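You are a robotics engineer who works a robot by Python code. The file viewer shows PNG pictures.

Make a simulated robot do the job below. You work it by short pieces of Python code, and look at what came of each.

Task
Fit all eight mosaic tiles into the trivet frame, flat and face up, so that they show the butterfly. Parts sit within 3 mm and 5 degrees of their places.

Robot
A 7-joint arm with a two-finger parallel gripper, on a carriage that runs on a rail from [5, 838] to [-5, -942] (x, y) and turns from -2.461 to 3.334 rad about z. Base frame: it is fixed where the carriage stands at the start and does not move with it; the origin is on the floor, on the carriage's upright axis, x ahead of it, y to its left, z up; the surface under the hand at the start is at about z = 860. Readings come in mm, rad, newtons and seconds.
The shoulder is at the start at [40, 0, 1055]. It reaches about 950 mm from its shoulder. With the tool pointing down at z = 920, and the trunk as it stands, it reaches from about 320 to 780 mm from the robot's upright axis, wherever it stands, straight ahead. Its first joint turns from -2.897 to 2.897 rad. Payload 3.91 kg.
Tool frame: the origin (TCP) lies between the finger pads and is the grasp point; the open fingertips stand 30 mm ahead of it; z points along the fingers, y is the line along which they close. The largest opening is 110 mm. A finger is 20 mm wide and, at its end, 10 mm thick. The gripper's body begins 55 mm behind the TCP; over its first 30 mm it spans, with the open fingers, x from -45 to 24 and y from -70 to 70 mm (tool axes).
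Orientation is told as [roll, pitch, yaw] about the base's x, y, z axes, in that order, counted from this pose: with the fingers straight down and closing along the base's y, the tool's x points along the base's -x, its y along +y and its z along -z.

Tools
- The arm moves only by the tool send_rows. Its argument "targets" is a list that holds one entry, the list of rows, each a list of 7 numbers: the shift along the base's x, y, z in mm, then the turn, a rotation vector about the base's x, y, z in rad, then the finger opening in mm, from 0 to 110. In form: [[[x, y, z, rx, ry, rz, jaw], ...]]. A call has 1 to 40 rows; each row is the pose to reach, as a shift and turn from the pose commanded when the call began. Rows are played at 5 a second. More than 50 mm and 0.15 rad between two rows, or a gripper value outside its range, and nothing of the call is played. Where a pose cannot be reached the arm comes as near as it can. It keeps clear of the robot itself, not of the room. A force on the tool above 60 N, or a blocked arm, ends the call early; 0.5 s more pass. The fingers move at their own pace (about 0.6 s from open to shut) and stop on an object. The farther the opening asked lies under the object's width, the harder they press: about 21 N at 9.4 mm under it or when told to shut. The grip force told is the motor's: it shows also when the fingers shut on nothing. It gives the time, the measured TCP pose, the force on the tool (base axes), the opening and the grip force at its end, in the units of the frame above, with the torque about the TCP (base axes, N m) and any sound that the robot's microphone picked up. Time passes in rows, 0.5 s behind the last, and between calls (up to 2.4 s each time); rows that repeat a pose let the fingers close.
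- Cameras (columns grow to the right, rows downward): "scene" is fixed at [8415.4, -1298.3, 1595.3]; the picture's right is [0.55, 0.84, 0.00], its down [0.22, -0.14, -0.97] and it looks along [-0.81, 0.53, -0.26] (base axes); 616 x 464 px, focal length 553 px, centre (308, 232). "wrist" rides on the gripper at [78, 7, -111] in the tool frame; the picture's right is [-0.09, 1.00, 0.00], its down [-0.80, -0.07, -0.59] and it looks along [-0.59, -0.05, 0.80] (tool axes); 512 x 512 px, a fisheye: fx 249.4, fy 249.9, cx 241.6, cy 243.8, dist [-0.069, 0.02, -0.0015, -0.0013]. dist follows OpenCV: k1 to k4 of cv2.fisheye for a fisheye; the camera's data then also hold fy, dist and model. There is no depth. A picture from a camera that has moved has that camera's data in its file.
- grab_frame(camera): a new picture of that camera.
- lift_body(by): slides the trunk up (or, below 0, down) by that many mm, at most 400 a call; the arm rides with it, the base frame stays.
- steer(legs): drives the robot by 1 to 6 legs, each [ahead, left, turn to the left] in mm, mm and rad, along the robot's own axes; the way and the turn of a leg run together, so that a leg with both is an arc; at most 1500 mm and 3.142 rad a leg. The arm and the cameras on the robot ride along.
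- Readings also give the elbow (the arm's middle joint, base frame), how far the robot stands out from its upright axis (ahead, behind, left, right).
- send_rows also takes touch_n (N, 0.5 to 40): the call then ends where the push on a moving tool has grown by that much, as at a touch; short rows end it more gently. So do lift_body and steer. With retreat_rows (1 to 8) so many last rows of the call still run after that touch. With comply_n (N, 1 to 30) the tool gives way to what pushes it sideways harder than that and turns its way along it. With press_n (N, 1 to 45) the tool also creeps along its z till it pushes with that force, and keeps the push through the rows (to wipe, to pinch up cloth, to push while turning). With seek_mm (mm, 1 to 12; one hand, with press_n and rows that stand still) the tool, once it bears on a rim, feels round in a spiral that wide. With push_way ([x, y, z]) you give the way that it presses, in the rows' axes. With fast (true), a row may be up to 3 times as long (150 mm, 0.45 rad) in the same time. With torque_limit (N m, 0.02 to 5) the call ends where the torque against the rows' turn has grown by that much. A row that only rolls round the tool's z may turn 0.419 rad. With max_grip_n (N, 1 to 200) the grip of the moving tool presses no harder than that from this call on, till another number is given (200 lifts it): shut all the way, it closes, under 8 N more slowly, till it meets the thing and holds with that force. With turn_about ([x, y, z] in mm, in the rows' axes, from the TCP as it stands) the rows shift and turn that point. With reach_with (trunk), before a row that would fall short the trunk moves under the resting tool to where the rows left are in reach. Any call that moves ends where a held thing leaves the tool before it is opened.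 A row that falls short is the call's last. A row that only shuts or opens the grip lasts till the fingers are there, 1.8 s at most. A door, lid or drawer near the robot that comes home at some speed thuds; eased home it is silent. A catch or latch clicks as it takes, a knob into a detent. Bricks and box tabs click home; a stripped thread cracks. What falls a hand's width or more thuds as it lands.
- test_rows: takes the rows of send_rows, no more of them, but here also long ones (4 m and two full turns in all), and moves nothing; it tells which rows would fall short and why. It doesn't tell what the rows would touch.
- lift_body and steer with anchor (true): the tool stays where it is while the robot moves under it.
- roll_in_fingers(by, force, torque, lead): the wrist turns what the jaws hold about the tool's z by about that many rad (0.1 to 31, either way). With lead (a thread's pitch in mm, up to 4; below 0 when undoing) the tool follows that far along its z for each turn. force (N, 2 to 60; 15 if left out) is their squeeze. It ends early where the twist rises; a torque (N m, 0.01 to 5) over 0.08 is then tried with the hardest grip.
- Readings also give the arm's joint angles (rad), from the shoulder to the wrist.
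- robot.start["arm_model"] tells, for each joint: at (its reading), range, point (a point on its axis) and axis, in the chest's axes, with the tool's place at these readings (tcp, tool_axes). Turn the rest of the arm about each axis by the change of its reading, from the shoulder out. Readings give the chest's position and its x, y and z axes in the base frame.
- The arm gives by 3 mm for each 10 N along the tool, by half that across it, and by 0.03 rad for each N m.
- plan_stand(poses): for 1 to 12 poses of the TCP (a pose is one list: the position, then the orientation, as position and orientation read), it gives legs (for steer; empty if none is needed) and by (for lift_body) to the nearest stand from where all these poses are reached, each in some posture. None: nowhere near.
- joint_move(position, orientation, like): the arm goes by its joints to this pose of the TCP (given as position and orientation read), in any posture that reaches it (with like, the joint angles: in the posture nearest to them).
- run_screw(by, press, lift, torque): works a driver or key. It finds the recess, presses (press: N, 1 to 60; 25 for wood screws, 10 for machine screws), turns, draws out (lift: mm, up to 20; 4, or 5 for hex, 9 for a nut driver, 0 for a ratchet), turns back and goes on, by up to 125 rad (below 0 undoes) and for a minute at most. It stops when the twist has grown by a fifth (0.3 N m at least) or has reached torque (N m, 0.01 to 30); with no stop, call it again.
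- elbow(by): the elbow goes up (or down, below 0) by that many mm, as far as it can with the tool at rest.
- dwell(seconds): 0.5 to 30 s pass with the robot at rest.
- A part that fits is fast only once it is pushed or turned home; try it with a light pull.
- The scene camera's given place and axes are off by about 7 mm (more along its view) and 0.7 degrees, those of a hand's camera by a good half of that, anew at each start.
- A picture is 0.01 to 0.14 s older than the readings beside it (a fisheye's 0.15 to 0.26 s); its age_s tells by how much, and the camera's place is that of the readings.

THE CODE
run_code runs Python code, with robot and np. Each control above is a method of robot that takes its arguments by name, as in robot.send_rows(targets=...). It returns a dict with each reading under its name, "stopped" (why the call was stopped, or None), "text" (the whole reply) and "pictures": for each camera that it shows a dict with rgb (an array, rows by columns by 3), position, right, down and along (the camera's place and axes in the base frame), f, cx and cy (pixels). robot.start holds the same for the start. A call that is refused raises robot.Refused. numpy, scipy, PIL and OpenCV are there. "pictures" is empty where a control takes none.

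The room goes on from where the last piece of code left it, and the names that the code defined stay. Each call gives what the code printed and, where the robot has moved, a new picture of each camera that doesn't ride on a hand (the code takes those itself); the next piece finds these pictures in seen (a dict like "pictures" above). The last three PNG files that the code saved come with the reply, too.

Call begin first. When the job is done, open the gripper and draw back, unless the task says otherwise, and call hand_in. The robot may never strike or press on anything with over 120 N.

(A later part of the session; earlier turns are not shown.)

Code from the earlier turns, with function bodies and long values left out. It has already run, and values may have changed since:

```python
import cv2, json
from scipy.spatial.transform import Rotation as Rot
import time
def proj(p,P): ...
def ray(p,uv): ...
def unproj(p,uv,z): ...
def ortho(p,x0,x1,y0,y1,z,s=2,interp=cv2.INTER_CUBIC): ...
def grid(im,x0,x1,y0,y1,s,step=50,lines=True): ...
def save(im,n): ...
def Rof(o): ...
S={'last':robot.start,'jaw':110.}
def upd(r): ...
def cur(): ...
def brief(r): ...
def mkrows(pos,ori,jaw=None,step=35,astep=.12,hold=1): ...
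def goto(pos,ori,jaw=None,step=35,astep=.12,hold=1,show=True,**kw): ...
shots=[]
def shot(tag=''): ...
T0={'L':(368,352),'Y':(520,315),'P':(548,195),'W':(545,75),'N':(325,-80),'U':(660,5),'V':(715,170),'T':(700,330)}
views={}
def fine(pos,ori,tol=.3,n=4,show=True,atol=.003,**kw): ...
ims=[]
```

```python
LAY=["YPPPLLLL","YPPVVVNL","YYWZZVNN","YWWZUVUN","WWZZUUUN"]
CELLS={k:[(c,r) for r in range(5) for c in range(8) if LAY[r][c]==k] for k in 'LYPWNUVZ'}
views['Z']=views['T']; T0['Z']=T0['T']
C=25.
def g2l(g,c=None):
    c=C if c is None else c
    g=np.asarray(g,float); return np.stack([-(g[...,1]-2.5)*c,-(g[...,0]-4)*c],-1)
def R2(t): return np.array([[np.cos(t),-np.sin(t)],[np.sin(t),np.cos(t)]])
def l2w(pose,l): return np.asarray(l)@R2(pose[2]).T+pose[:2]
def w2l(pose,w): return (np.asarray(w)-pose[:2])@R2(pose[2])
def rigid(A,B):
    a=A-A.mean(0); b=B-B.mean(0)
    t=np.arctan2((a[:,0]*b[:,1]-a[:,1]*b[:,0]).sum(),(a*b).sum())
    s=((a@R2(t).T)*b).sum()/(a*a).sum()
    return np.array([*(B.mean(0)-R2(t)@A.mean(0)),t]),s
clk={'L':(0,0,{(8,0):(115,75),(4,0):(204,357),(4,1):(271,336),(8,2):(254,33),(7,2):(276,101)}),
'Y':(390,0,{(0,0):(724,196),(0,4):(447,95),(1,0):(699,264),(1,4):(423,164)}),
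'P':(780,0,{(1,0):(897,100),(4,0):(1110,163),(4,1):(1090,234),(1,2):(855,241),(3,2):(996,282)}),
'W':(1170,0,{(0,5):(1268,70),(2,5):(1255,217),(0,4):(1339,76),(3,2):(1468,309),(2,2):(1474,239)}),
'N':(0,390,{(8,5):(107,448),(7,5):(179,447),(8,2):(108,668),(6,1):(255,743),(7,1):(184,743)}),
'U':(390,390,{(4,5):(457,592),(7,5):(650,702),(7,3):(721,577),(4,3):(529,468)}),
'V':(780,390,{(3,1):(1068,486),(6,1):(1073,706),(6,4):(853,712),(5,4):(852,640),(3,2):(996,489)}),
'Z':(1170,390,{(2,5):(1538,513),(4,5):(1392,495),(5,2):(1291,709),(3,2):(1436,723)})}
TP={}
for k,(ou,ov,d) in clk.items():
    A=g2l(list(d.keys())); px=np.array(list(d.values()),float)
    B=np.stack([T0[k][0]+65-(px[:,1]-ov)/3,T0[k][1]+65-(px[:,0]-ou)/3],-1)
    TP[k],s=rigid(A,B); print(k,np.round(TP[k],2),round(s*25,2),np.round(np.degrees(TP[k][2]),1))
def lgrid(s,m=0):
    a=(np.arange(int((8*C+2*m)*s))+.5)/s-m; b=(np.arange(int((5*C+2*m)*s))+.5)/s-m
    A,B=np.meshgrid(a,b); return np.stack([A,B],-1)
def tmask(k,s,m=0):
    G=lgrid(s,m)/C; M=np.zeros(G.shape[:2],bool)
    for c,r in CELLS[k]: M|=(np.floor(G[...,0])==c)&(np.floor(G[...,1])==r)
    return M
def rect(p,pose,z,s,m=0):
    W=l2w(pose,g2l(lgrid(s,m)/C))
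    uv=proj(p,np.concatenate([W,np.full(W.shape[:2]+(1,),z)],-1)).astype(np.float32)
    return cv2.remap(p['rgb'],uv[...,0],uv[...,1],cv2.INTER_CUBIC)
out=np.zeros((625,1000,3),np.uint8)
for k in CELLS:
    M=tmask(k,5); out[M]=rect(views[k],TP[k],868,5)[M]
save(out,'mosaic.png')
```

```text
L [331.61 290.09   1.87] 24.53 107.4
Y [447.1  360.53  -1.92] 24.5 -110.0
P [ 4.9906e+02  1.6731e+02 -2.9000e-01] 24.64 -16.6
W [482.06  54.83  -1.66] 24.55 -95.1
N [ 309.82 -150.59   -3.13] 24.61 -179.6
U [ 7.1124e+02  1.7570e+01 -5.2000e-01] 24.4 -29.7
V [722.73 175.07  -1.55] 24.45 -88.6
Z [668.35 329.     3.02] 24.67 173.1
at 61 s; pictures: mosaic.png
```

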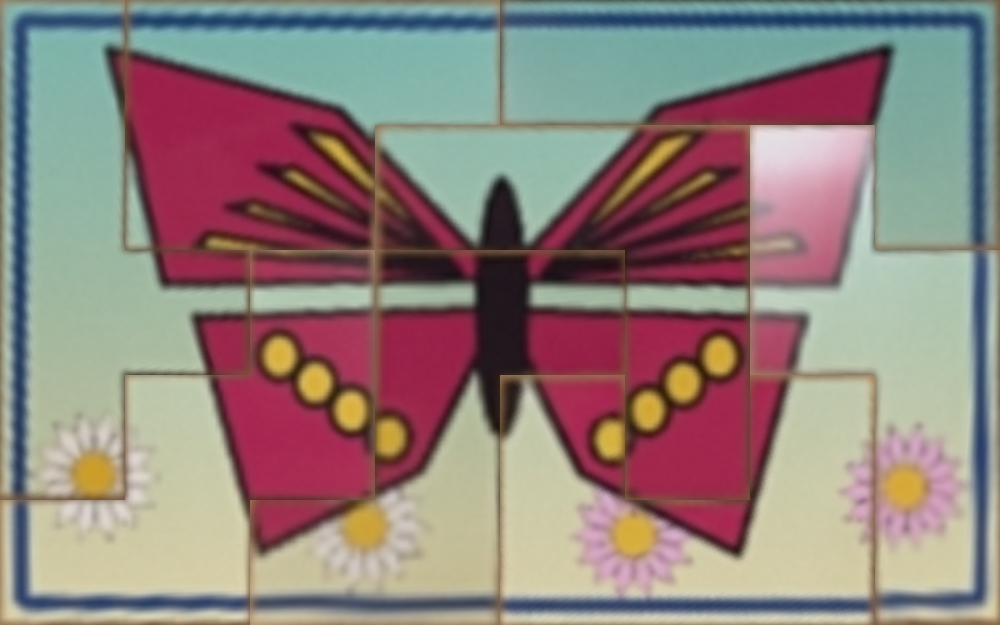

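```python
from scipy.optimize import least_squares
from scipy import ndimage as ndi
gm=np.zeros((512,512),np.uint8)
cv2.circle(gm,(242,244),252,1,-1)
cv2.fillPoly(gm,[np.array([(0,512),(60,320),(80,275),(95,268),(118,230),(146,203),(158,203),(165,230),(148,275),(332,262),(312,220),(313,188),(330,188),(358,210),(378,255),(398,258),(425,370),(512,512)])],0)
def vis(p,W,z,mask=None):
    mask=gm if mask is None else mask
    P=np.concatenate([W,np.full(W.shape[:-1]+(1,),z)],-1)
    uv=proj(p,P); u=np.round(uv[...,0]).astype(int); v=np.round(uv[...,1]).astype(int)
    ok=(u>2)&(u<509)&(v>2)&(v<509)
    return ok&(mask[v.clip(0,511),u.clip(0,511)]>0)
def subpix(r):
    j,i=np.unravel_index(np.argmax(r),r.shape)
    if min(i,j)==0 or j==r.shape[0]-1 or i==r.shape[1]-1: return None
    dx=.5*(r[j,i-1]-r[j,i+1])/(r[j,i-1]-2*r[j,i]+r[j,i+1]); dy=.5*(r[j-1,i]-r[j+1,i])/(r[j-1,i]-2*r[j,i]+r[j+1,i])
    return i+dx,j+dy,r[j,i]
def corr(p,he):
    q=dict(p); A=np.stack([p['right'],p['down'],p['along']],1)
    U,_,Vt=np.linalg.svd(A); A=U@Vt
    q['position']=p['position']+A@he[:3]; B=A@Rot.from_rotvec(he[3:6]).as_matrix()
    q['right'],q['down'],q['along']=B.T
    if len(he)>6:
        q['f']=p['f']*(1+he[6]); q['fy']=p['fy']*(1+he[6])
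    return q
sc=4; mg=20
TEM={k:rect(views[k],TP[k],868,sc,mg) for k in CELLS}
def gray(im): 
    im=im.astype(np.float32); return im[...,1]
FE={}
for k in CELLS:
    M=cv2.erode(tmask(k,sc,mg).astype(np.uint8),np.ones((13,13),np.uint8))
    g=cv2.GaussianBlur(gray(TEM[k]),(0,0),1.5)
    FE[k]=cv2.goodFeaturesToTrack(g,10,.06,36,mask=M,blockSize=15)[:,0].astype(int)
def collect(he,zt,TPs,rng=9):
    obs=[]
    for i,p_ in enumerate(shots):
        p=corr(p_,he)
        for k in CELLS:
            if k=='W' and i>=14: continue
            pose=TPs[k]; cen=l2w(pose,g2l(np.mean(CELLS[k],0)+.5))
            d=np.array([*cen,zt])-p['position']
            if np.linalg.norm(d)>330 or -d[2]/np.linalg.norm(d)<.72: continue
            im=gray(rect(p,pose,zt,sc,mg)); T=gray(TEM[k]); M=tmask(k,sc,mg)
            ys,xs=np.where(M); y0,y1,x0,x1=ys.min(),ys.max()+1,xs.min(),xs.max()+1
            R=rng*sc
            r=cv2.matchTemplate(im[y0-R:y1+R,x0-R:x1+R],T[y0:y1,x0:x1],cv2.TM_CCOEFF_NORMED,mask=M[y0:y1,x0:x1].astype(np.float32))
            s=subpix(np.nan_to_num(r))
            if s is None or s[2]<.6: continue
            ox,oy=int(round(s[0]-R)),int(round(s[1]-R))
            for j,(u,v) in enumerate(FE[k]):
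                h=22;q=7
                mm=cv2.erode(M.astype(np.uint8),np.ones((7,7),np.uint8))[v-h:v+h+1,u-h:u+h+1].astype(np.float32)
                r=cv2.matchTemplate(im[v+oy-h-q:v+oy+h+q+1,u+ox-h-q:u+ox+h+q+1],T[v-h:v+h+1,u-h:u+h+1],cv2.TM_CCOEFF_NORMED,mask=mm)
                s=subpix(np.nan_to_num(r))
                if s is None or s[2]<.88: continue
                ab=np.array([u+ox+s[0]-q+.5,v+oy+s[1]-q+.5])/sc-mg
                W=l2w(pose,g2l(ab/C))
                if not vis(p,W+np.array([[5,5],[5,-5],[-5,5],[-5,-5]]),zt).all(): continue
                obs.append((i,k,j,proj(p,[*W,zt])))
    return obs
def BA(obs,he0,zt0,nhe=6,sp=.3,sa=.002):
    keys=sorted({(k,j) for _,k,j,_ in obs}); ki={q:n for n,q in enumerate(keys)}
    X0=np.array([l2w(TP[k],g2l(((FE[k][j]+.5)/sc-mg)/C)) for k,j in keys])
    I=np.array([o[0] for o in obs]); K=np.array([ki[(o[1],o[2])] for o in obs]); UV=np.array([o[3] for o in obs]); n=len(shots)
    def f(x):
        he=x[:nhe]; zt=x[nhe]; D=x[nhe+1:nhe+1+6*n].reshape(n,6); X=x[nhe+1+6*n:].reshape(-1,2); res=np.zeros_like(UV)
        for i in range(n):
            m=I==i
            if m.any():
                h=he.copy(); h[:6]+=D[i]
                res[m]=proj(corr(shots[i],h),np.c_[X[K[m]],np.full(m.sum(),zt)])-UV[m]
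        return np.r_[res.ravel()/.2,(D[:,:3]/sp).ravel(),(D[:,3:]/sa).ravel()]
    h0=np.zeros(nhe); h0[:6]=he0[:6]
    x0=np.r_[h0,zt0,np.zeros(6*n),X0.ravel()]
    s=least_squares(f,x0,loss='soft_l1',x_scale='jac',max_nfev=25)
    x=s.x; cov=np.linalg.inv(s.jac.T@s.jac)
    print('he',np.round(x[:nhe],4),'zt',x[nhe],'sd',np.round(np.sqrt(np.diag(cov))[:nhe+1],4),'med px',np.median(np.abs(s.fun[:2*len(obs)]))*.2)
    return x[:nhe],x[nhe],x[nhe+1:nhe+1+6*n].reshape(n,6),keys,x[nhe+1+6*n:].reshape(-1,2)
t0=time.time()
obs=collect(np.zeros(6),868,TP); print(len(obs),np.bincount([o[0] for o in obs]))
he,zt,D,keys,X=BA(obs,np.zeros(6),868)
np.set_printoptions(suppress=True,linewidth=160)
print(np.round(D*[1,1,1,1e3,1e3,1e3],2)); print(time.time()-t0)
```

```text
247 [ 0  0  6 14 18 29 19 14 21 10 20 22  0 31  6  7  7 14  9]
he [-0.0348  0.0657 -0.3452 -0.      0.0004  0.0027] zt 867.1568043642233 sd [6.8780e-01 3.0018e+00 4.1395e+00 2.4000e-03 1.7000e-03 2.1000e-03
 5.0963e+00] med px 0.07468929369383659
[[-0.    0.    0.    0.   -0.   -0.  ]
 [ 0.   -0.    0.   -0.    0.    0.  ]
 [-0.05 -0.01  0.01  0.04 -0.33 -0.35]
 [-0.65 -0.22  0.06  1.4  -4.68  1.58]
 [-0.1  -0.21  1.79  0.76  1.24  0.09]
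 [-0.01  0.26 -0.09 -0.64  2.44 -0.25]
 [-0.37 -0.19  0.36  0.25 -0.42  3.43]
 [ 0.03 -0.19 -1.11  1.91  0.23  2.83]
 [ 0.18  0.3  -0.5  -0.52  1.86  2.88]
 [-0.07  0.    0.01 -0.03 -0.42 -0.49]
 [-0.48  0.45 -0.71 -4.82  1.05  5.23]
 [ 0.16 -0.77 -1.73 18.47  1.5   6.79]
 [-0.    0.   -0.    0.   -0.   -0.  ]
 [ 0.58 -0.14 -2.29 13.29  3.03  7.27]
 [-0.12  0.06  0.2  -1.16 -1.69  0.75]
 [ 2.58  0.33  0.45 -3.17 14.48 16.35]
 [ 3.68 -0.7  -0.23  8.09 22.9  20.35]
 [ 2.1   0.07  1.86 -4.86  6.05 11.98]
 [ 0.05  0.92  0.06 -9.78  6.03  7.39]]
48.94033193588257
at 61 s; pictures: none, as the robot has not moved
```

```python
def GN(f,x0,nrob,it=12,eps=1e-5,c=2.):
    x=x0.copy()
    for t in range(it):
        r=f(x); J=np.stack([(f(x+eps*e)-r)/eps for e in np.eye(len(x))],1)
        w=np.ones(len(r))
        if t>1: w[:nrob]=1/np.sqrt(1+(r[:nrob]/c)**2)
        dx=np.linalg.lstsq(J*w[:,None],-r*w,rcond=None)[0]; x+=dx
        if t>3 and np.abs(dx).max()<5e-3: break
    return x,f(x),np.linalg.pinv((J*w[:,None]).T@(J*w[:,None]))
def BA(obs,he0,zt0,nhe=6,sp=.3,sa=.002):
    keys=sorted({(k,j) for _,k,j,_ in obs}); ki={q:n for n,q in enumerate(keys)}
    X0=np.array([l2w(TP[k],g2l(((FE[k][j]+.5)/sc-mg)/C)) for k,j in keys])
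    I=np.array([o[0] for o in obs]); K=np.array([ki[(o[1],o[2])] for o in obs]); UV=np.array([o[3] for o in obs]); n=len(shots)
    A=np.array([np.stack([p['right'],p['down'],p['along']],1) for p in shots]); U,_,Vt=np.linalg.svd(A); A=U@Vt
    Pp=np.array([p['position'] for p in shots]); base=dict(shots[0]); base.update(position=np.zeros(3),right=np.eye(3)[0],down=np.eye(3)[1],along=np.eye(3)[2])
    def f(x):
        he=x[:nhe]; zt=x[nhe]; D=x[nhe+1:nhe+1+6*n].reshape(n,6); X=x[nhe+1+6*n:].reshape(-1,2)
        h=he[:6]+D; pos=Pp+np.einsum('nij,nj->ni',A,h[:,:3]); B=A@Rot.from_rotvec(h[:,3:]).as_matrix()
        Q=np.einsum('nij,ni->nj',B[I],np.c_[X[K],np.full(len(K),zt)]-pos[I])
        b=dict(base)
        if nhe>6: b['f']*=1+he[6]; b['fy']*=1+he[6]
        res=proj(b,Q)-UV
        return np.r_[res.ravel()/.15,(D[:,:3]/sp).ravel(),(D[:,3:]/sa).ravel()]
    h0=np.zeros(nhe); h0[:6]=he0[:6]
    x,r,cov=GN(f,np.r_[h0,zt0,np.zeros(6*n),X0.ravel()],2*len(obs))
    print('he',np.round(x[:nhe],4),'zt',x[nhe],'sd',np.round(np.sqrt(np.diag(cov))[:nhe+1],4),'med px',np.median(np.abs(r[:2*len(obs)]))*.15,'cost',(r**2).sum())
    return x[:nhe],x[nhe],x[nhe+1:nhe+1+6*n].reshape(n,6),keys,x[nhe+1+6*n:].reshape(-1,2)
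t0=time.time()
he,zt,D,keys,X=BA(obs,np.zeros(6),868)
TP2={}
for k in CELLS:
    id_=[n for n,q in enumerate(keys) if q[0]==k]
    A=np.array([g2l(((FE[k][keys[n][1]]+.5)/sc-mg)/C) for n in id_])
    TP2[k],s=rigid(A,X[id_]); print(k,np.round(TP2[k],3),s)
obs=collect(he,zt,TP2,5); print(len(obs),np.bincount([o[0] for o in obs]))
he,zt,D,keys,X=BA(obs,he,zt)
print(np.round(D*[1,1,1,1e3,1e3,1e3],2)); print(time.time()-t0)
_=BA(obs,he,zt,7)
```

```text
he [ 3.0503  2.8136 -7.3575  0.0021  0.0036  0.0099] zt 874.1118828341145 sd [0.1743 0.8942 1.1753 0.0012 0.0009 0.0012 1.5054] med px 0.05314997764789098 cost 549.5935961734855
L [329.346 295.131   1.869] 1.0064735904741025
Y [444.882 364.59   -1.928] 1.0082317198456914
P [496.665 171.841  -0.296] 1.0033329316739759
W [478.465  60.044  -1.666] 1.0072734035534363
N [ 307.378 -145.383   -3.14 ] 1.0061216640946458
U [708.893  22.665  -0.525] 1.003748703762679
V [721.11  179.699  -1.551] 1.0056585532640514
Z [667.462 334.292   3.015] 1.0038984695074098
277 [ 0  0  6 14 18 29 19 14 21 10 18 21 12 27  6 16 21 16  9]
he [ 3.334   2.6069 -7.6235  0.0014  0.0035  0.0096] zt 874.1221888037654 sd [0.1315 0.8877 1.1732 0.0011 0.0008 0.0011 1.5012] med px 0.04997403773731435 cost 698.6646848348212
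[[ 0.   -0.    0.   -0.    0.   -0.  ]
 [-0.    0.   -0.    0.    0.    0.  ]
 [-0.    0.    0.   -0.   -0.   -0.  ]
 [-0.46 -0.05 -0.28  1.45 -4.97 -1.42]
 [ 0.3   0.14  0.22 -2.34  2.17  0.16]
 [ 0.15  0.36 -0.18 -0.33  0.15 -1.68]
 [-0.35 -0.46  0.52  0.17 -1.26 -0.35]
 [-0.05 -0.45 -0.36  4.45 -0.47  0.32]
 [ 0.34 -0.33  0.14  1.83  0.86  0.71]
 [-0.    0.    0.    0.    0.   -0.  ]
 [-0.08  0.46 -0.27 -2.49 -1.08  0.34]
 [-0.94  0.2   0.51 -2.55  0.8   0.65]
 [ 0.35 -0.1  -0.15  1.44  1.83  1.1 ]
 [ 0.53  0.31 -0.29 -0.25  2.59 -0.01]
 [-0.26 -0.07  0.12  0.23 -2.33 -0.87]
 [-0.24  0.13 -0.35  0.24 -0.84  0.69]
 [ 0.38 -0.27  0.53 -1.19 -1.25 -0.67]
 [-0.06  0.13 -0.13 -0.79  0.6  -0.34]
 [ 0.4  -0.   -0.04  0.13  3.21  1.37]]
21.849299430847168
he [ 3.3462  2.6247 -7.3654  0.001   0.0035  0.0095 -0.0015] zt 874.2110193925337 sd [0.1315 0.8872 1.1778 0.0011 0.0008 0.0011 0.0007 1.5007] med px 0.04849477490715515 cost 687.3127946812255
at 61 s; pictures: none, as the robot has not moved
```

```python
goto([560,100,960],[0,0,0],hold=2)
FJ={}
for j in (80,50,25,0):
    r=upd(robot.send_rows(targets=[[[0,0,0,0,0,0,j]]*3])); S['jaw']=j; brief(r)
    FJ[j]=shot('jaw')
ims=[cv2.resize(FJ[j]['rgb'][150:310,120:360],None,fx=3,fy=3,interpolation=cv2.INTER_CUBIC) for j in FJ]
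save(np.vstack([np.hstack(ims[:2]),np.hstack(ims[2:])]),'w.png')
save(grid(ortho(corr(FJ[80],he),400,640,-80,300,zt,2),400,640,-80,300,2),'o0.png')
```

```text
pos [561.0, 100.3, 960.2] ori [-0.002, -0.007, -0.002] F [0.1, -0.5, 0.4] T [0.0, 0.04, 0.0] w 109.7 g 0.0 stop None t 62.3
   > mean force: [0.16, 0.01, -0.28]
   > joints allow a turn about the tool's z of: [3.665, -4.014]
pos [561.0, 100.4, 960.3] ori [-0.002, -0.007, -0.002] F [0.2, 0.1, -0.6] T [0.03, -0.03, -0.02] w 80.2 g 0.2 stop None t 63.3
   > mean force: [-0.1, -0.36, 0.02]
   > joints allow a turn about the tool's z of: [3.665, -4.014]
pos [561.0, 100.4, 960.3] ori [-0.002, -0.007, -0.002] F [-0.7, 0.6, 0.6] T [0.03, 0.02, -0.01] w 49.8 g 0.0 stop None t 64.3
   > mean force: [0.06, -0.38, 0.05]
   > joints allow a turn about the tool's z of: [3.665, -4.014]
pos [561.0, 100.4, 960.3] ori [-0.002, -0.007, -0.002] F [0.0, -0.8, -0.4] T [0.0, 0.05, 0.0] w 25.1 g 0.0 stop None t 65.3
   > mean force: [0.18, 0.22, -0.1]
   > joints allow a turn about the tool's z of: [3.665, -4.014]
pos [561.0, 100.4, 960.3] ori [-0.002, -0.007, -0.002] F [0.0, -0.3, 0.0] T [-0.01, -0.02, 0.01] w 0.0 g 16.7 stop None t 66.3
   > mean force: [-0.24, -0.01, -0.22]
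   > joints allow a turn about the tool's z of: [3.665, -4.014]
at 66 s; pictures: scene, w.png, o0.png
```

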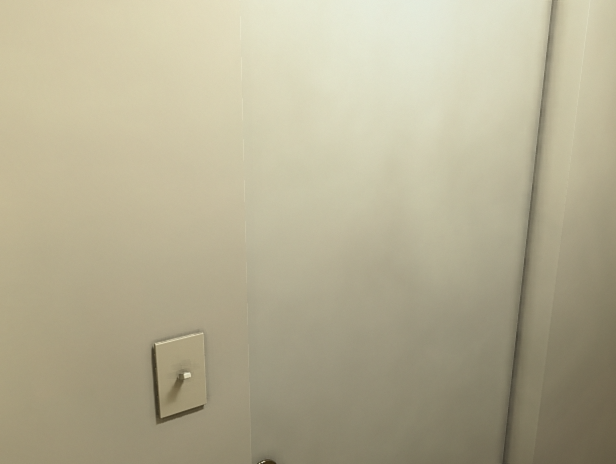

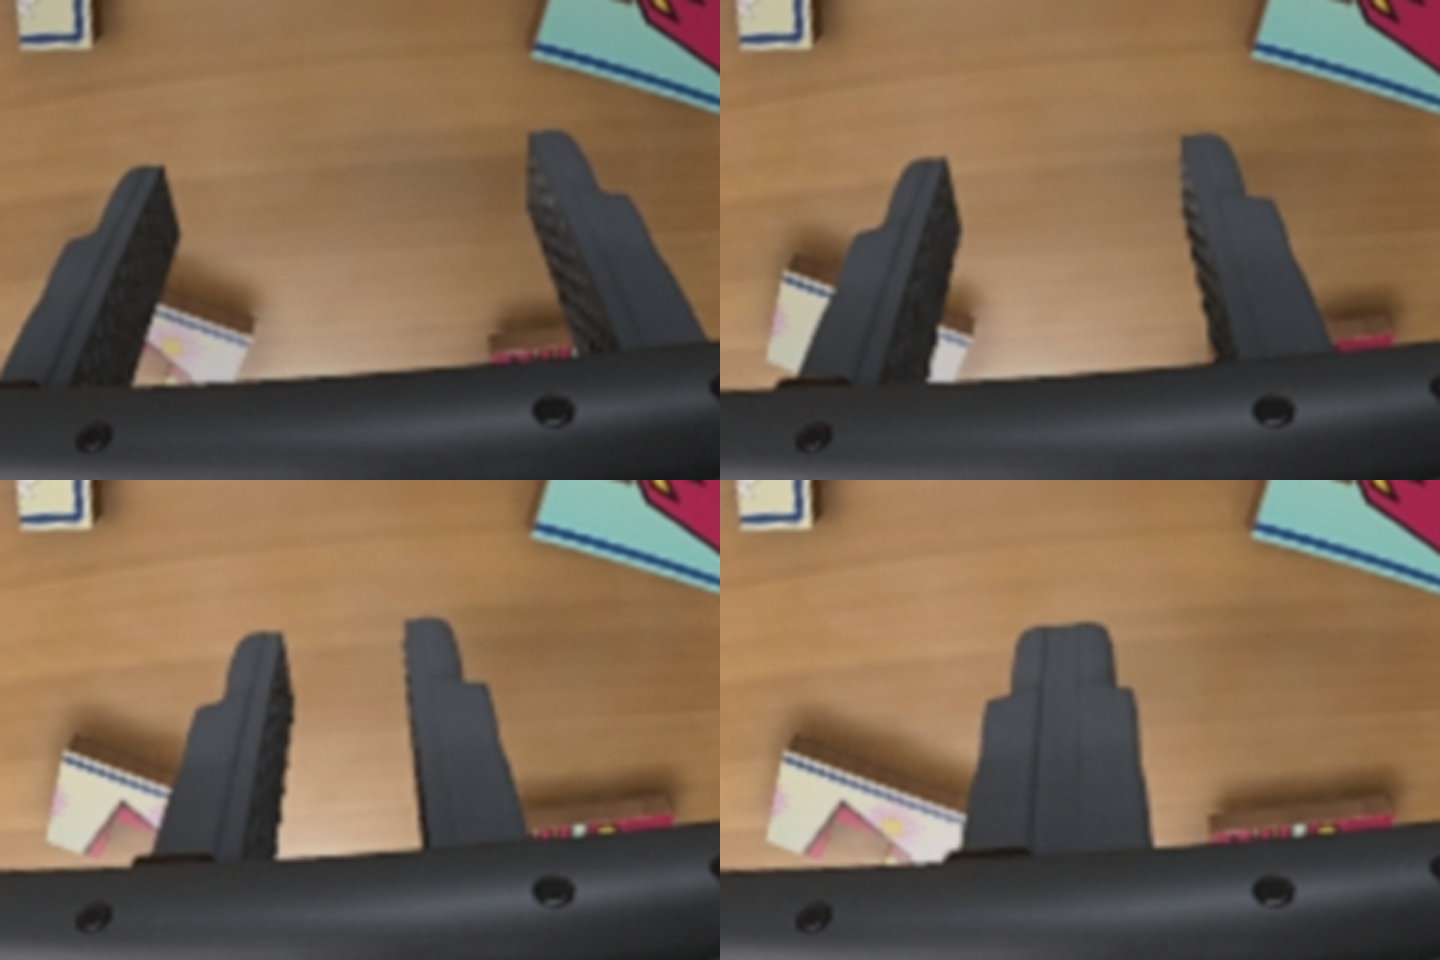

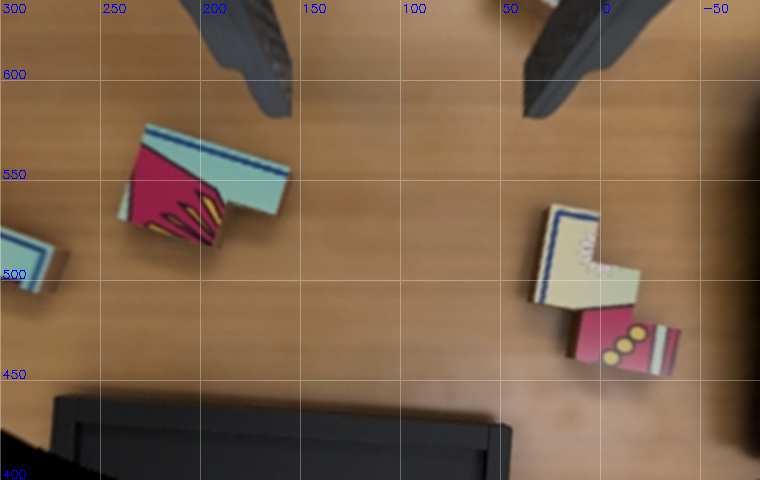

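```python
def rel(rows,**kw):
    rows=[[float(v) for v in q] for q in rows]
    S['jaw']=rows[-1][6]
    return upd(robot.send_rows(targets=[rows],**kw))
def down(dist,step=1.,touch=3,**kw):
    n=int(np.ceil(dist/step))
    return rel([[0,0,-dist*(i+1)/n,0,0,0,S['jaw']] for i in range(n)],touch_n=touch,**kw)
def probe(x,y,z0,dist,yaw=0):
    goto([x,y,z0+15],[0,0,yaw],show=False); goto([x,y,z0],[0,0,yaw],show=False,hold=2); shot('pre')
    r=down(dist,.7,3); brief(r)
    r=upd(robot.dwell(seconds=.6)); brief(r); p=shot('touch')
    rel([[0,0,10,0,0,0,S['jaw']],[0,0,30,0,0,0,S['jaw']]])
    return p
pt=probe(520,105,905,24)
pp=probe(545,212,915,24)
```

```text
pos [520.7, 105.4, 889.5] ori [-0.003, 0.004, 0.002] F [-0.1, 0.1, 0.1] T [-0.01, 0.0, 0.01] w 0.0 g 16.1 stop stopped in row 23: the force on the tool changed by as much as was asked; the commanded pose now lies on the row's line, as far along as the tool got t 73.1
   > joints allow a turn about the tool's z of: [3.665, -4.014]
   > stopped in row 23: the force on the tool changed by as much as was asked; the commanded pose now lies on the row's line, as far along as the tool got
pos [520.7, 105.3, 889.5] ori [-0.003, 0.004, 0.002] F [-0.5, 0.1, -0.4] T [0.0, -0.01, 0.02] w 0.0 g 16.2 stop None t 73.7
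   > mean force: [0.11, 0.07, 0.09]
pos [543.9, 209.3, 902.3] ori [-0.002, -0.006, 0.001] F [0.8, 0.3, -0.4] T [0.0, 0.0, 0.02] w 0.0 g 16.4 stop stopped in row 20: the force on the tool changed by as much as was asked; the commanded pose now lies on the row's line, as far along as the tool got t 81.2
   > joints allow a turn about the tool's z of: [3.316, -4.189]
   > stopped in row 20: the force on the tool changed by as much as was asked; the commanded pose now lies on the row's line, as far along as the tool got
pos [543.9, 209.3, 902.4] ori [-0.002, -0.006, 0.001] F [-0.3, 0.0, -0.4] T [0.01, -0.01, 0.02] w 0.0 g 16.1 stop None t 81.8
   > mean force: [-0.1, -0.13, 0.02]
at 83 s; pictures: scene
```

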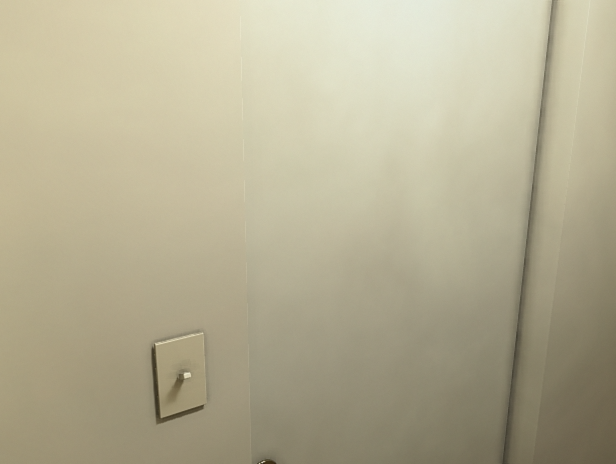

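```python
goto([480,160,950],[0,0,0],show=False)
pf=probe(380,160,910,24)
pr=probe(431,160,914,24)
S['jaw']=110
goto([420,160,960],[0,0,0],hold=3); pF=shot('frame')
im=ortho(corr(pF,he),265,460,20,300,868,4)
im=(255*(im/255.)**.5).astype(np.uint8)
save(grid(im,265,460,20,300,4,25,False),'o0.png')
```

```text
pos [381.6, 161.6, 902.0] ori [-0.003, 0.003, -0.006] F [-0.2, 0.1, 0.4] T [-0.01, 0.01, 0.0] w 0.0 g 16.4 stop stopped in row 18: the force on the tool changed by as much as was asked; the commanded pose now lies on the row's line, as far along as the tool got t 89.6
   > joints allow a turn about the tool's z of: [3.665, -4.538]
   > stopped in row 18: the force on the tool changed by as much as was asked; the commanded pose now lies on the row's line, as far along as the tool got
pos [381.6, 161.6, 902.0] ori [-0.003, 0.003, -0.006] F [0.0, 0.6, -0.3] T [0.01, -0.01, -0.04] w 0.0 g 15.9 stop None t 90.2
   > mean force: [-0.06, -0.19, 0.16]
pos [430.5, 160.7, 906.7] ori [0.005, -0.001, 0.0] F [-0.3, 0.5, 1.1] T [0.01, 0.0, 0.0] w 0.0 g 16.4 stop stopped in row 15: the force on the tool changed by as much as was asked; the commanded pose now lies on the row's line, as far along as the tool got t 96.2
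   > joints allow a turn about the tool's z of: [3.665, -4.363]
   > stopped in row 15: the force on the tool changed by as much as was asked; the commanded pose now lies on the row's line, as far along as the tool got
pos [431.4, 161.8, 906.7] ori [0.005, -0.003, 0.0] F [-0.2, -0.2, -0.4] T [-0.02, -0.02, 0.0] w 0.0 g 16.6 stop None t 96.8
   > mean force: [0.36, -0.07, 0.47]
pos [420.3, 162.1, 958.9] ori [-0.002, -0.001, 0.001] F [0.4, -0.2, 0.2] T [-0.02, 0.02, -0.02] w 109.9 g 0.1 stop None t 98.5
   > mean force: [-0.76, -0.03, 0.34]
   > joints allow a turn about the tool's z of: [3.665, -4.363]
at 98 s; pictures: scene, o0.png
```

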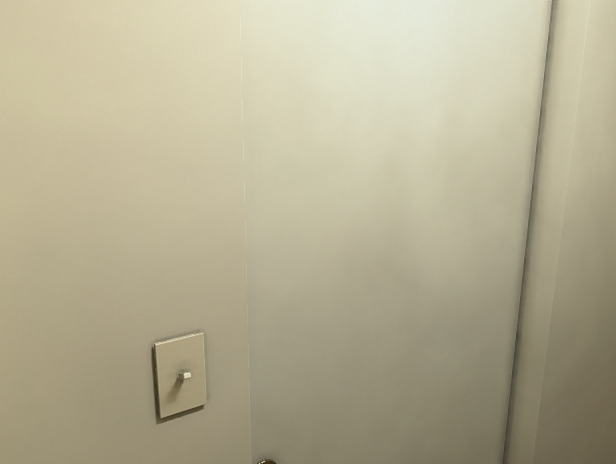

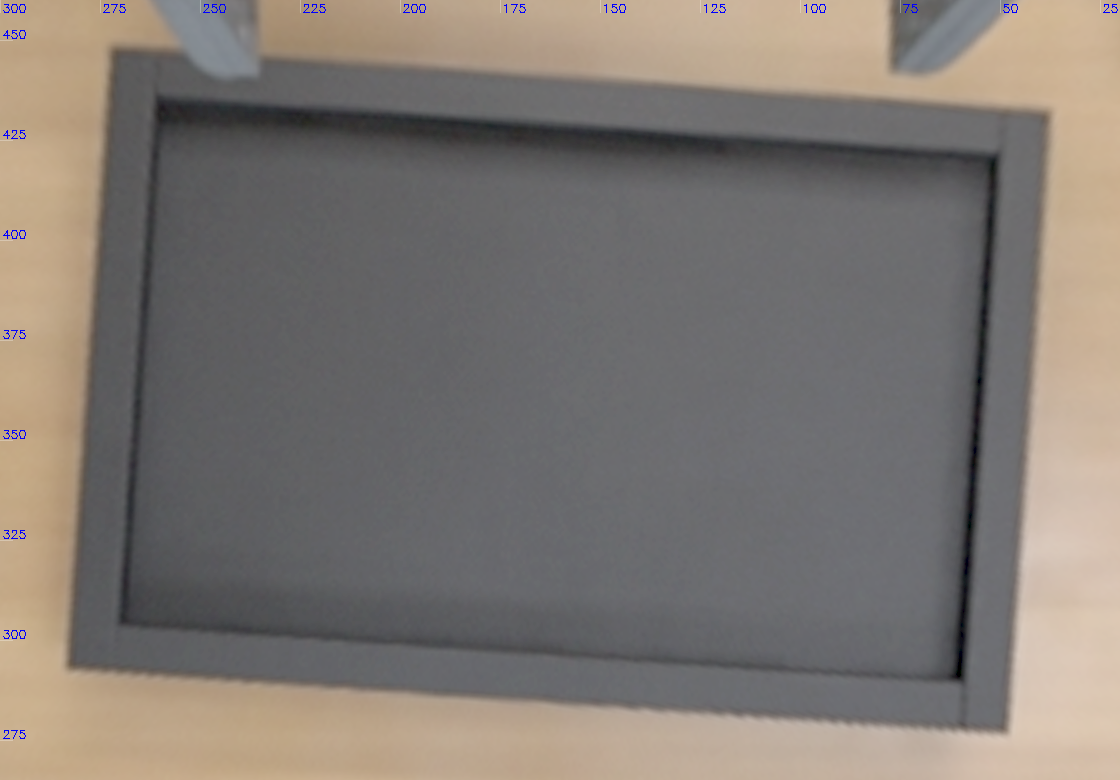

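```python
# tool<-camera nominal
def camA(p): 
    A=np.stack([p['right'],p['down'],p['along']],1); U,_,Vt=np.linalg.svd(A); return U@Vt
Rtc=Rot.from_matrix([p['R'].T@camA(p) for p in shots]).mean().as_matrix()
ttc=np.mean([p['R'].T@(p['position']-p['tcp']) for p in shots],0)
print(ttc,np.std([p['R'].T@(p['position']-p['tcp']) for p in shots],0)); print(Rtc)
def toolcam(he):
    b=dict(shots[0]); b.update(position=ttc,right=Rtc[:,0],down=Rtc[:,1],along=Rtc[:,2]); return corr(b,he)
tc=toolcam(he); print(tc['position'])
ims=[]
for j,p in [(109.7,shots[-1]),(80.2,FJ[80]),(49.8,FJ[50]),(25.1,FJ[25])]:
    row=[]
    for sg in (-1,1):
        P=np.array([[10,sg*j/2,30],[-10,sg*j/2,30],[10,sg*(j/2+10),30],[10,sg*j/2,10]])
        uv=proj(tc,P); c=np.round(uv[0]).astype(int)
        im=cv2.resize(p['rgb'][c[1]-12:c[1]+33,c[0]-22:c[0]+23],None,fx=8,fy=8,interpolation=cv2.INTER_CUBIC)
        for q in uv: cv2.circle(im,tuple(np.round((q-c+[22,12]+.5)*8-.5).astype(int).tolist()),2,(255,0,0),-1)
        row.append(im)
    ims.append(np.vstack(row))
save(np.hstack(ims),'w.png')
```

```text
[  78.09150921    6.26301992 -112.18316493] [0.83208478 0.94452374 0.83293925]
[[-0.0876286  -0.80101243 -0.59219956]
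 [ 0.99615319 -0.07031826 -0.05228931]
 [ 0.00024195 -0.59450352  0.80409297]]
[  80.22583081    9.79952772 -119.86215853]
at 98 s; pictures: w.png
```

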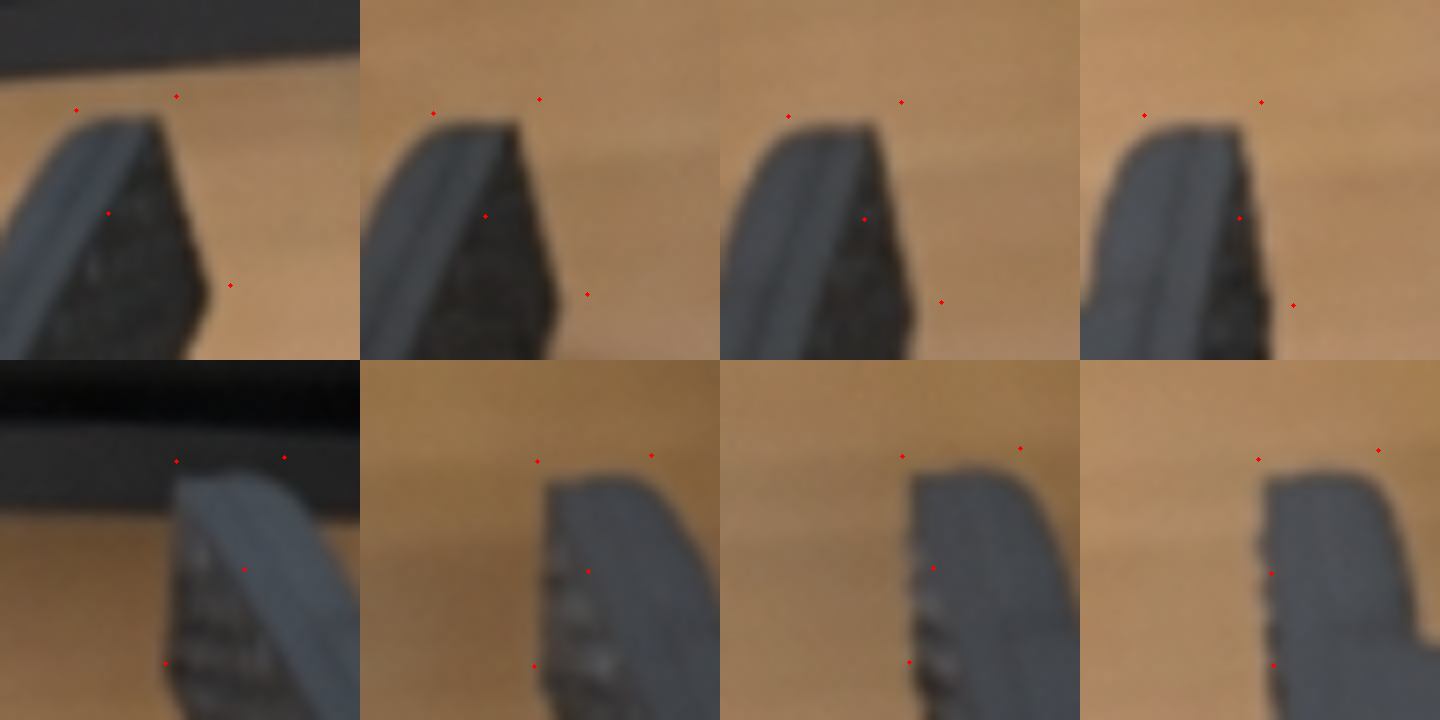

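```python
for i,p in enumerate(shots):
    Rt=camA(p)@Rtc.T
    tcp2=p['position']-Rt@np.array([78,7,-111.])
    print(i,p['tag'],np.round(p['tcp'],1),np.round(tcp2-p['tcp'],2),np.round(Rot.from_matrix(Rt@p['R'].T).as_rotvec()*1e3,1),p['age_s'])
r=robot.grab_frame(camera='wrist'); q=r['pictures']['wrist']; print(q['position'],shots[-1]['position'],np.abs(q['rgb'].astype(int)-shots[-1]['rgb']).mean(), r.keys())
```

```text
0 start [ 488.5   62.8 1114.5] [-1.34 -1.03  0.  ] [-1.   1.2 -0.4] 0.167
1  [ 449.1  149.2 1029.9] [-0.23 -1.17  1.77] [-0.2 -0.8 -2.9] 0.18
2 L [411.1 351.6 960.7] [-0.29 -1.99  0.89] [-0.2  1.6  0. ] 0.167
3 Y [566.5 318.9 960.4] [ 1.04 -0.05 -0.15] [ 0.8  0.5 -0.6] 0.162
4 T [700.9 324.2 958.4] [-0.68 -1.57  0.72] [-1.1 -0.2 -0.8] 0.158
5 V [755.1 171.4 957.3] [-0.2 -0.8  1.2] [ 0.6 -0.1 -1. ] 0.153
6 P [596.3 196.  965.4] [ 0.07 -0.5   1.43] [-1.6  0.4 -1.7] 0.181
7 W [592.6  72.8 959.4] [ 0.44 -0.53 -0.31] [-1.6 -1.2  0.2] 0.177
8 U [701.7   4.7 956.2] [ 0.53 -3.24  1.37] [-0.2 -0.4  0.9] 0.173
9 N [369.9 -77.9 984.1] [ 0.03 -1.38  0.58] [-2.9  1.8  0.1] 0.165
10 cal [577.9 134.3 957.8] [ 0.12 -0.92  1.04] [ 2.4 -0.1 -3.2] 0.183
11 cal [540.1 186.1 959.7] [-0.92 -1.95  1.24] [ 1.9 -2.2  0.3] 0.167
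12 cal [501.4 136.4 961.2] [-0.87  0.21  0.94] [-0.2 -1.2  0.1] 0.185
13 cal [ 541.3  185.6 1011.2] [-0.22 -1.07  1.06] [ 0.6 -0.8 -2. ] 0.184
14 cal [580.3 135.7 928.8] [-0.18 -0.05  1.72] [-2.   0.9  0.3] 0.154
15 cal [540.7  84.7 959.7] [-0.65 -0.82  0.43] [-3.1 -0.9  1.7] 0.171
16 cal [499.4 135.7 940.4] [ 0.17 -0.4   1.13] [-1.  -1.   0.2] 0.158
17 cal [ 531.5  134.3 1010. ] [-0.65 -0.23  1.06] [-1.3  1.7 -2.3] 0.175
18 cal [529.3 134.3 959. ] [-0.23 -0.95  1.6 ] [ 0.5 -3.1 -0.1] 0.162
19 jaw [561.  100.4 960.3] [-0.26  0.37  2.8 ] [ 0.6 -0.6  2.4] 0.155
20 jaw [561.  100.4 960.3] [-0.26  0.37  2.8 ] [ 0.6 -0.5  2.4] 0.152
21 jaw [561.  100.4 960.3] [-0.27  0.38  2.8 ] [ 0.6 -0.5  2.4] 0.183
22 jaw [561.  100.4 960.3] [-0.16  0.37  2.8 ] [ 0.6 -0.5  2.4] 0.18
23 pre [519.1 106.4 903.7] [ 0.73 -2.5   0.92] [0.4 1.6 1. ] 0.175
24 touch [520.7 105.3 889.5] [ 0.43 -0.76  0.57] [ 2.6  0.2 -2.2] 0.157
25 pre [544.9 211.  914.2] [-0.67 -1.07 -0.5 ] [ 1.6  1.2 -1.1] 0.182
26 touch [543.9 209.3 902.4] [-0.37  0.37  1.78] [ 1.   1.2 -1.2] 0.153
27 pre [381.1 160.  909.8] [-2.23 -1.08  1.1 ] [-0.3  1.2  0. ] 0.156
28 touch [381.6 161.6 902. ] [ 0.48 -2.58  1.56] [ 1.4  0.3 -1.9] 0.165
29 pre [430.5 160.2 913.5] [ 1.61 -0.92  0.51] [ 0.2 -0.9  1.3] 0.168
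30 touch [431.4 161.8 906.7] [ 1.03 -1.4   1.62] [-0.8  1.1  3. ] 0.172
31 frame [420.3 162.1 958.9] [-0.19 -0.8   1.57] [0.6 0.2 2.2] 0.167
[ 342.   168.2 1071.4] [ 342.   168.2 1071.4] 3.220483144124349 dict_keys(['stopped', 'text', 'taken', 'pictures'])
at 98 s; pictures: none, as the robot has not moved
```

```python
def fuse(p):
    if 'fused' in p: return p
    Rt=camA(p)@Rtc.T; Rm=Rot.from_matrix([Rt,p['R']]).mean().as_matrix()
    cam=.5*(p['position']+p['tcp']+p['R']@ttc)
    p['R']=Rm; p['position']=cam; p['tcp']=cam-Rm@ttc; p['right'],p['down'],p['along']=(Rm@Rtc).T; p['fused']=1
    return p
for p in shots: fuse(p)
def gmask(jaw):
    m=np.zeros((512,512),np.uint8); cv2.circle(m,(242,244),252,1,-1)
    cv2.fillPoly(m,[np.array([(0,512),(55,320),(78,274),(240,268),(398,256),(428,370),(512,512)])],0)
    for sg in (-1,1):
        for (y1,z0,z1,xw) in ((11,6,30,10.5),(18,-60,8,11.5)):
            P=np.array([[x,sg*(jaw/2+y),z] for x in(-xw,xw) for y in(-.5,y1) for z in(z0,z1)])
            cv2.fillConvexPoly(m,cv2.convexHull(np.round(proj(tc,P)).astype(np.int32)),0)
    return cv2.erode(m,np.ones((5,5),np.uint8))
_vis=vis
def vis(p,W,z,mask=None):
    if mask is None:
        if 'mask' not in p: p['mask']=gmask(p['jaw'])
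        mask=p['mask']
    return _vis(p,W,z,mask)
allshots=list(shots)
shots=[p for i,p in enumerate(allshots) if i not in (20,21,22)]
obs=collect(he,zt,TP2,5); print(len(obs),np.bincount([o[0] for o in obs]))
he,zt,D,keys,X=BA(obs,he,zt,sp=.4,sa=.001)
for i,p in enumerate(shots):
    q=corr(p,he+D[i]); p['ba']=q
    print(i,p['tag'],np.round(D[i]*[1,1,1,1e3,1e3,1e3],2),'cam above tile top',round(q['position'][2]-zt,2))
```

```text
311 [ 0  0  6 14 18 28 19 14 21 10 20 20 12 27  6 16 21 13  9  7  5  0 10  9  0  0  0  0  6]
he [ 3.6383  2.2479 -7.2947  0.0005  0.0047  0.0076] zt 874.0966100114866 sd [0.1489 0.7618 1.0043 0.0009 0.0007 0.0009 1.2637] med px 0.04403945269578458 cost 585.3125830747967
0 start [-0. -0. -0.  0.  0. -0.] cam above tile top 359.25
1  [ 0. -0. -0.  0. -0.  0.] cam above tile top 275.44
2 L [ 0.12  0.18  0.17 -0.31  0.14  0.08] cam above tile top 205.86
3 Y [-1.04 -0.37 -0.09  0.45 -1.53 -0.57] cam above tile top 204.9
4 T [ 0.38  0.01  0.21 -0.19  0.23  0.01] cam above tile top 203.29
5 V [ 0.45  0.43 -0.38  0.23  0.21 -0.42] cam above tile top 203.17
6 P [-0.34 -0.36  0.35 -0.11 -0.8  -0.35] cam above tile top 210.17
7 W [ 0.16 -0.9   0.03  0.82 -0.13 -0.12] cam above tile top 203.35
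8 U [-0.11  0.02  0.11 -0.12 -0.07  0.33] cam above tile top 201.65
9 N [-0.  0.  0.  0. -0. -0.] cam above tile top 228.92
10 cal [-0.02  1.   -0.07 -1.29 -0.76  1.24] cam above tile top 203.52
11 cal [-0.78  0.28  0.22 -0.63  0.49  0.1 ] cam above tile top 204.73
12 cal [ 0.31 -0.19 -0.06  0.35  0.51 -0.26] cam above tile top 206.23
13 cal [ 0.69  0.21 -0.19 -0.05  1.15  0.02] cam above tile top 256.99
14 cal [-0.04 -0.01  0.37  0.04 -0.45  0.15] cam above tile top 173.39
15 cal [-0.32  0.13 -0.22 -0.01 -0.05 -0.42] cam above tile top 204.87
16 cal [ 0.27 -0.25  0.36 -0.21 -0.32 -0.8 ] cam above tile top 184.88
17 cal [-0.07  0.12 -0.17  0.14  0.06 -0.16] cam above tile top 255.17
18 cal [ 0.63  0.16 -0.44 -0.16  1.5   0.32] cam above tile top 226.83
19 jaw [ 0.01 -0.02  0.12  0.09 -0.06 -0.12] cam above tile top 205.69
20 pre [ 0.13 -0.16  0.02  0.22  0.06  0.19] cam above tile top 148.78
21 touch [ 0.  0.  0. -0.  0.  0.] cam above tile top 134.79
22 pre [-0.5   0.32 -1.12  0.34  0.16  1.66] cam above tile top 159.37
23 touch [ 0.19 -0.37  0.9   0.12 -0.38 -0.56] cam above tile top 146.6
24 pre [ 0. -0.  0.  0.  0.  0.] cam above tile top 155.3
25 touch [-0.  0. -0. -0.  0. -0.] cam above tile top 147.7
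26 pre [-0. -0.  0.  0. -0.  0.] cam above tile top 158.39
27 touch [ 0. -0.  0.  0.  0.  0.] cam above tile top 152.06
28 frame [-0.12 -0.22 -0.11  0.29  0.04 -0.33] cam above tile top 204.25
at 98 s; pictures: none, as the robot has not moved
```

```python
dz=2.3
he=he.copy(); he[:3]+=Rtc.T@np.array([0,0,dz]); zt=zt-dz
for p in shots: p['ba']['position']=p['ba']['position']-[0,0,dz]
tc=toolcam(he); print(tc['position'],zt)
for k in CELLS:
    id_=[n for n,q in enumerate(keys) if q[0]==k]
    A=np.array([g2l(((FE[k][keys[n][1]]+.5)/sc-mg)/C) for n in id_])
    TP2[k],s=rigid(A,X[id_])
def outline(k):
    cs=set(CELLS[k]); E=[]
    for c,r in cs:
        for (dc,dr,a,b) in ((0,-1,(c,r),(c+1,r)),(0,1,(c,r+1),(c+1,r+1)),(-1,0,(c,r),(c,r+1)),(1,0,(c+1,r),(c+1,r+1))):
            if (c+dc,r+dr) not in cs: E.append((np.array(a,float),np.array(b,float),np.array([dc,dr],float)))
    return E
def lin(im): return ((im/255.+.055)/1.055)**2.4
def samp(img,uv):
    return np.stack([ndi.map_coordinates(img[...,c],[uv[...,1],uv[...,0]],order=3,prefilter=False) for c in range(3)],-1)
def pre(p):
    if 'spl' not in p:
        f=p['rgb'].astype(float)
        if p.get('uselin',True): f=lin(f)
        p['spl']=np.stack([ndi.spline_filter(f[...,c]) for c in range(3)],-1)
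    return p['spl']
def edge(cam,img,P,n,t,w=2.5,hl=2.):
    # P 3D point, n outward normal, t tangent -> offset along n of the edge, contrast
    d=np.arange(-w,w+.01,.1); s=np.linspace(-hl,hl,5)
    Q=P+d[:,None,None]*n+s[None,:,None]*t
    v=samp(img,proj(cam,Q)).mean(1)
    a,b=v[:6].mean(0),v[-6:].mean(0); dv=b-a; con=np.linalg.norm(dv)
    f=(v-a)@dv/(con**2+1e-12)
    i=np.where((f[:-1]<.5)&(f[1:]>=.5))[0]
    if len(i)!=1 or f.min()<-.25 or f.max()>1.25: return None
    i=i[0]; return d[i]+.1*(.5-f[i])/(f[i+1]-f[i]),con,a,b
TP3={}
for k in CELLS:
    rows=[];rhs=[]
    for i,p in enumerate(shots):
        if not any(o[0]==i and o[1]==k for o in obs) and p is not views[k]: continue
        cam=p['ba']; img=pre(p)
        for a,b,n in outline(k):
            for u in (.2,.4,.6,.8):
                l=g2l(a+u*(b-a)); nl=np.array([-n[1],-n[0]]); W=l2w(TP2[k],l-.5*nl); nw=R2(TP2[k][2])@nl
                dd=np.array([*W,zt])-cam['position']
                if np.linalg.norm(dd)>240 or not vis(p,W[None],zt)[0]: continue
                e=edge(cam,img,np.array([*W,zt]),np.array([*nw,0]),np.array([-nw[1],nw[0],0]),w=2.)
                if e is None or e[1]<.12: continue
                lc=l-g2l(np.mean(CELLS[k],0)+.5)
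                rows.append([nl[0],nl[1],-lc[1]*nl[0]+lc[0]*nl[1],lc@nl,-1]); rhs.append(e[0]-.5)
    A=np.array(rows); b=np.array(rhs); w=np.ones(len(b))
    for _ in range(6):
        x=np.linalg.lstsq(A*w[:,None],b*w,rcond=None)[0]; r=A@x-b; w=1/np.sqrt(1+(r/.2)**2)
    cl=g2l(np.mean(CELLS[k],0)+.5); cw=l2w(TP2[k],cl+x[:2]); th=TP2[k][2]+x[2]
    TP3[k]=np.array([*(cw-R2(th)@cl),th])
    print(k,len(b),'shift',np.round(x[:3],3),'pitch',round(25*(1+x[3]),3),'shrink',round(x[4],3),'res',np.median(np.abs(r)).round(3))
```

```text
[  80.29199379   10.11067797 -117.08433192] 871.7966100114867
L 30 shift [0.264 0.021 0.   ] pitch 24.922 shrink 0.258 res 0.024
Y 88 shift [ 0.2    0.071 -0.   ] pitch 24.906 shrink 0.294 res 0.068
P 287 shift [-0.138 -0.155 -0.009] pitch 24.924 shrink 0.349 res 0.068
W 157 shift [0.139 0.118 0.002] pitch 25.061 shrink 0.437 res 0.077
N 28 shift [ 0.181 -0.006  0.002] pitch 24.981 shrink 0.4 res 0.051
U 32 shift [-0.111  0.255 -0.004] pitch 24.98 shrink 0.46 res 0.038
V 34 shift [-0.208 -0.18  -0.003] pitch 24.881 shrink 0.341 res 0.06
Z 33 shift [-0.164 -0.088 -0.008] pitch 24.994 shrink 0.369 res 0.114
at 98 s; pictures: none, as the robot has not moved
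```

```python
ZR=zt+5.2; ZF=zt+.4
FP=np.array([361.,161.5,-0.068])
def shotN(tag='',n=4):
    ps=[robot.grab_frame(camera='wrist')['pictures']['wrist'] for _ in range(n)]
    p=dict(ps[-1]); p['rgb']=np.mean([q['rgb'] for q in ps],0).round().astype(np.uint8); p['tcp'],p['R']=cur(); p['tag']=tag; p['jaw']=S['last']['gripper_width']
    fuse(p); p['cam']=corr(p,he); S['p']=p; allshots.append(p); return p
fv=[]
for pos,ori in [([440,160,935],[0,0,0]),([440,90,935],[0,0,0]),([440,235,935],[0,0,0]),([470,160,990],[0,0,0])]:
    goto(pos,ori,hold=2,show=False); fv.append(shotN('frame'))
def frame_edges(cam,p,FP,zr,HO,HI,w=3.):
    img=pre(p); out=[]
    for H,kind in ((HO,'o'),(HI,'i')):
        for ax in (0,1):
            for sg in (-1,1):
                nl=np.zeros(2); nl[ax]=sg; tl=np.array([-nl[1],nl[0]]); L=HI[1-ax]-4
                for u in np.arange(-L,L+.1,6):
                    l=nl*H[ax]+tl*u; W=l2w(FP,l); nw=R2(FP[2])@nl
                    P=np.array([*W,zr])
                    if kind=='o' and (cam['position'][:2]-W)@nw>0: continue
                    if not vis(cam|{'mask':p.setdefault('mask',gmask(p['jaw']))},W+np.array([[0,0],3*nw,-3*nw]),zr).all(): continue
                    e=edge(cam,img,P,np.array([*nw,0]),np.array([-nw[1],nw[0],0]),w=w if kind=='o' else 1.6)
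                    if e is None: continue
                    if kind=='o' and e[1]<.08: continue
                    out.append((kind,ax,sg,u,e[0],e[1],proj(cam,P+e[0]*np.array([*nw,0]))))
    return out
HO=np.array([74.,111.5]); HI=np.array([62.8,100.3])
for p in fv:
    cam=p['cam']; F=FP.copy(); ho=HO.copy()
    for it in range(3):
        E=[e for e in frame_edges(cam,p,F,ZR,ho,HI,5 if it==0 else 3) if e[0]=='o']
        A=[];b=[]
        for kind,ax,sg,u,d,con,uv in E:
            nl=np.zeros(2); nl[ax]=sg; A.append([*nl,-u,ax==0,ax==1]); b.append(d)
        A=np.array(A,float); b=np.array(b); x=np.linalg.lstsq(A,b,rcond=None)[0]
        F[:2]+=R2(F[2])@x[:2]; F[2]+=x[2]; ho+=x[3:]
    print(np.round(F,4),ho,len(E),np.std(A@x-b))
    E=frame_edges(cam,p,F,ZR,ho,HI)
    for ax in(0,1):
        for sg in(-1,1):
            d=[e[4] for e in E if e[:3]==('i',ax,sg)]
            if d: print('   inner',ax,sg,len(d),round(HI[ax]+np.median(d),2),round(np.std(d),2))
    p['F']=F
im=rect(fv[0]['cam'],fv[0]['F'],ZR,5,18); save((255*(im/255.)**.5).astype(np.uint8),'o0.png')
```

```text
[361.6017 162.0695  -0.0685] [ 73.60781747 110.89059295] 70 0.07608755202422683
   inner 0 -1 31 62.37 0.1
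   inner 0 1 33 62.46 0.12
   inner 1 -1 20 99.95 0.04
   inner 1 1 10 99.42 0.03
[360.9906 161.5816  -0.0676] [ 73.98512163 112.15625362] 68 0.0726060735578811
   inner 0 -1 3 63.49 0.05
   inner 0 1 33 62.61 0.12
   inner 1 -1 11 101.02 0.03
   inner 1 1 16 100.24 0.12
[361.416  160.7076  -0.0678] [ 74.33231736 111.94628353] 79 0.06632084275707983
   inner 0 -1 23 63.06 0.11
   inner 0 1 33 63.06 0.1
   inner 1 -1 16 100.55 0.03
   inner 1 1 2 100.26 0.1
[360.8181 162.0776  -0.0673] [ 73.77926026 112.03214461] 72 0.061757331435150026
   inner 0 -1 4 63.52 0.03
   inner 0 1 32 62.52 0.23
   inner 1 -1 20 100.8 0.04
   inner 1 1 20 100.4 0.08
at 103 s; pictures: scene, o0.png
```

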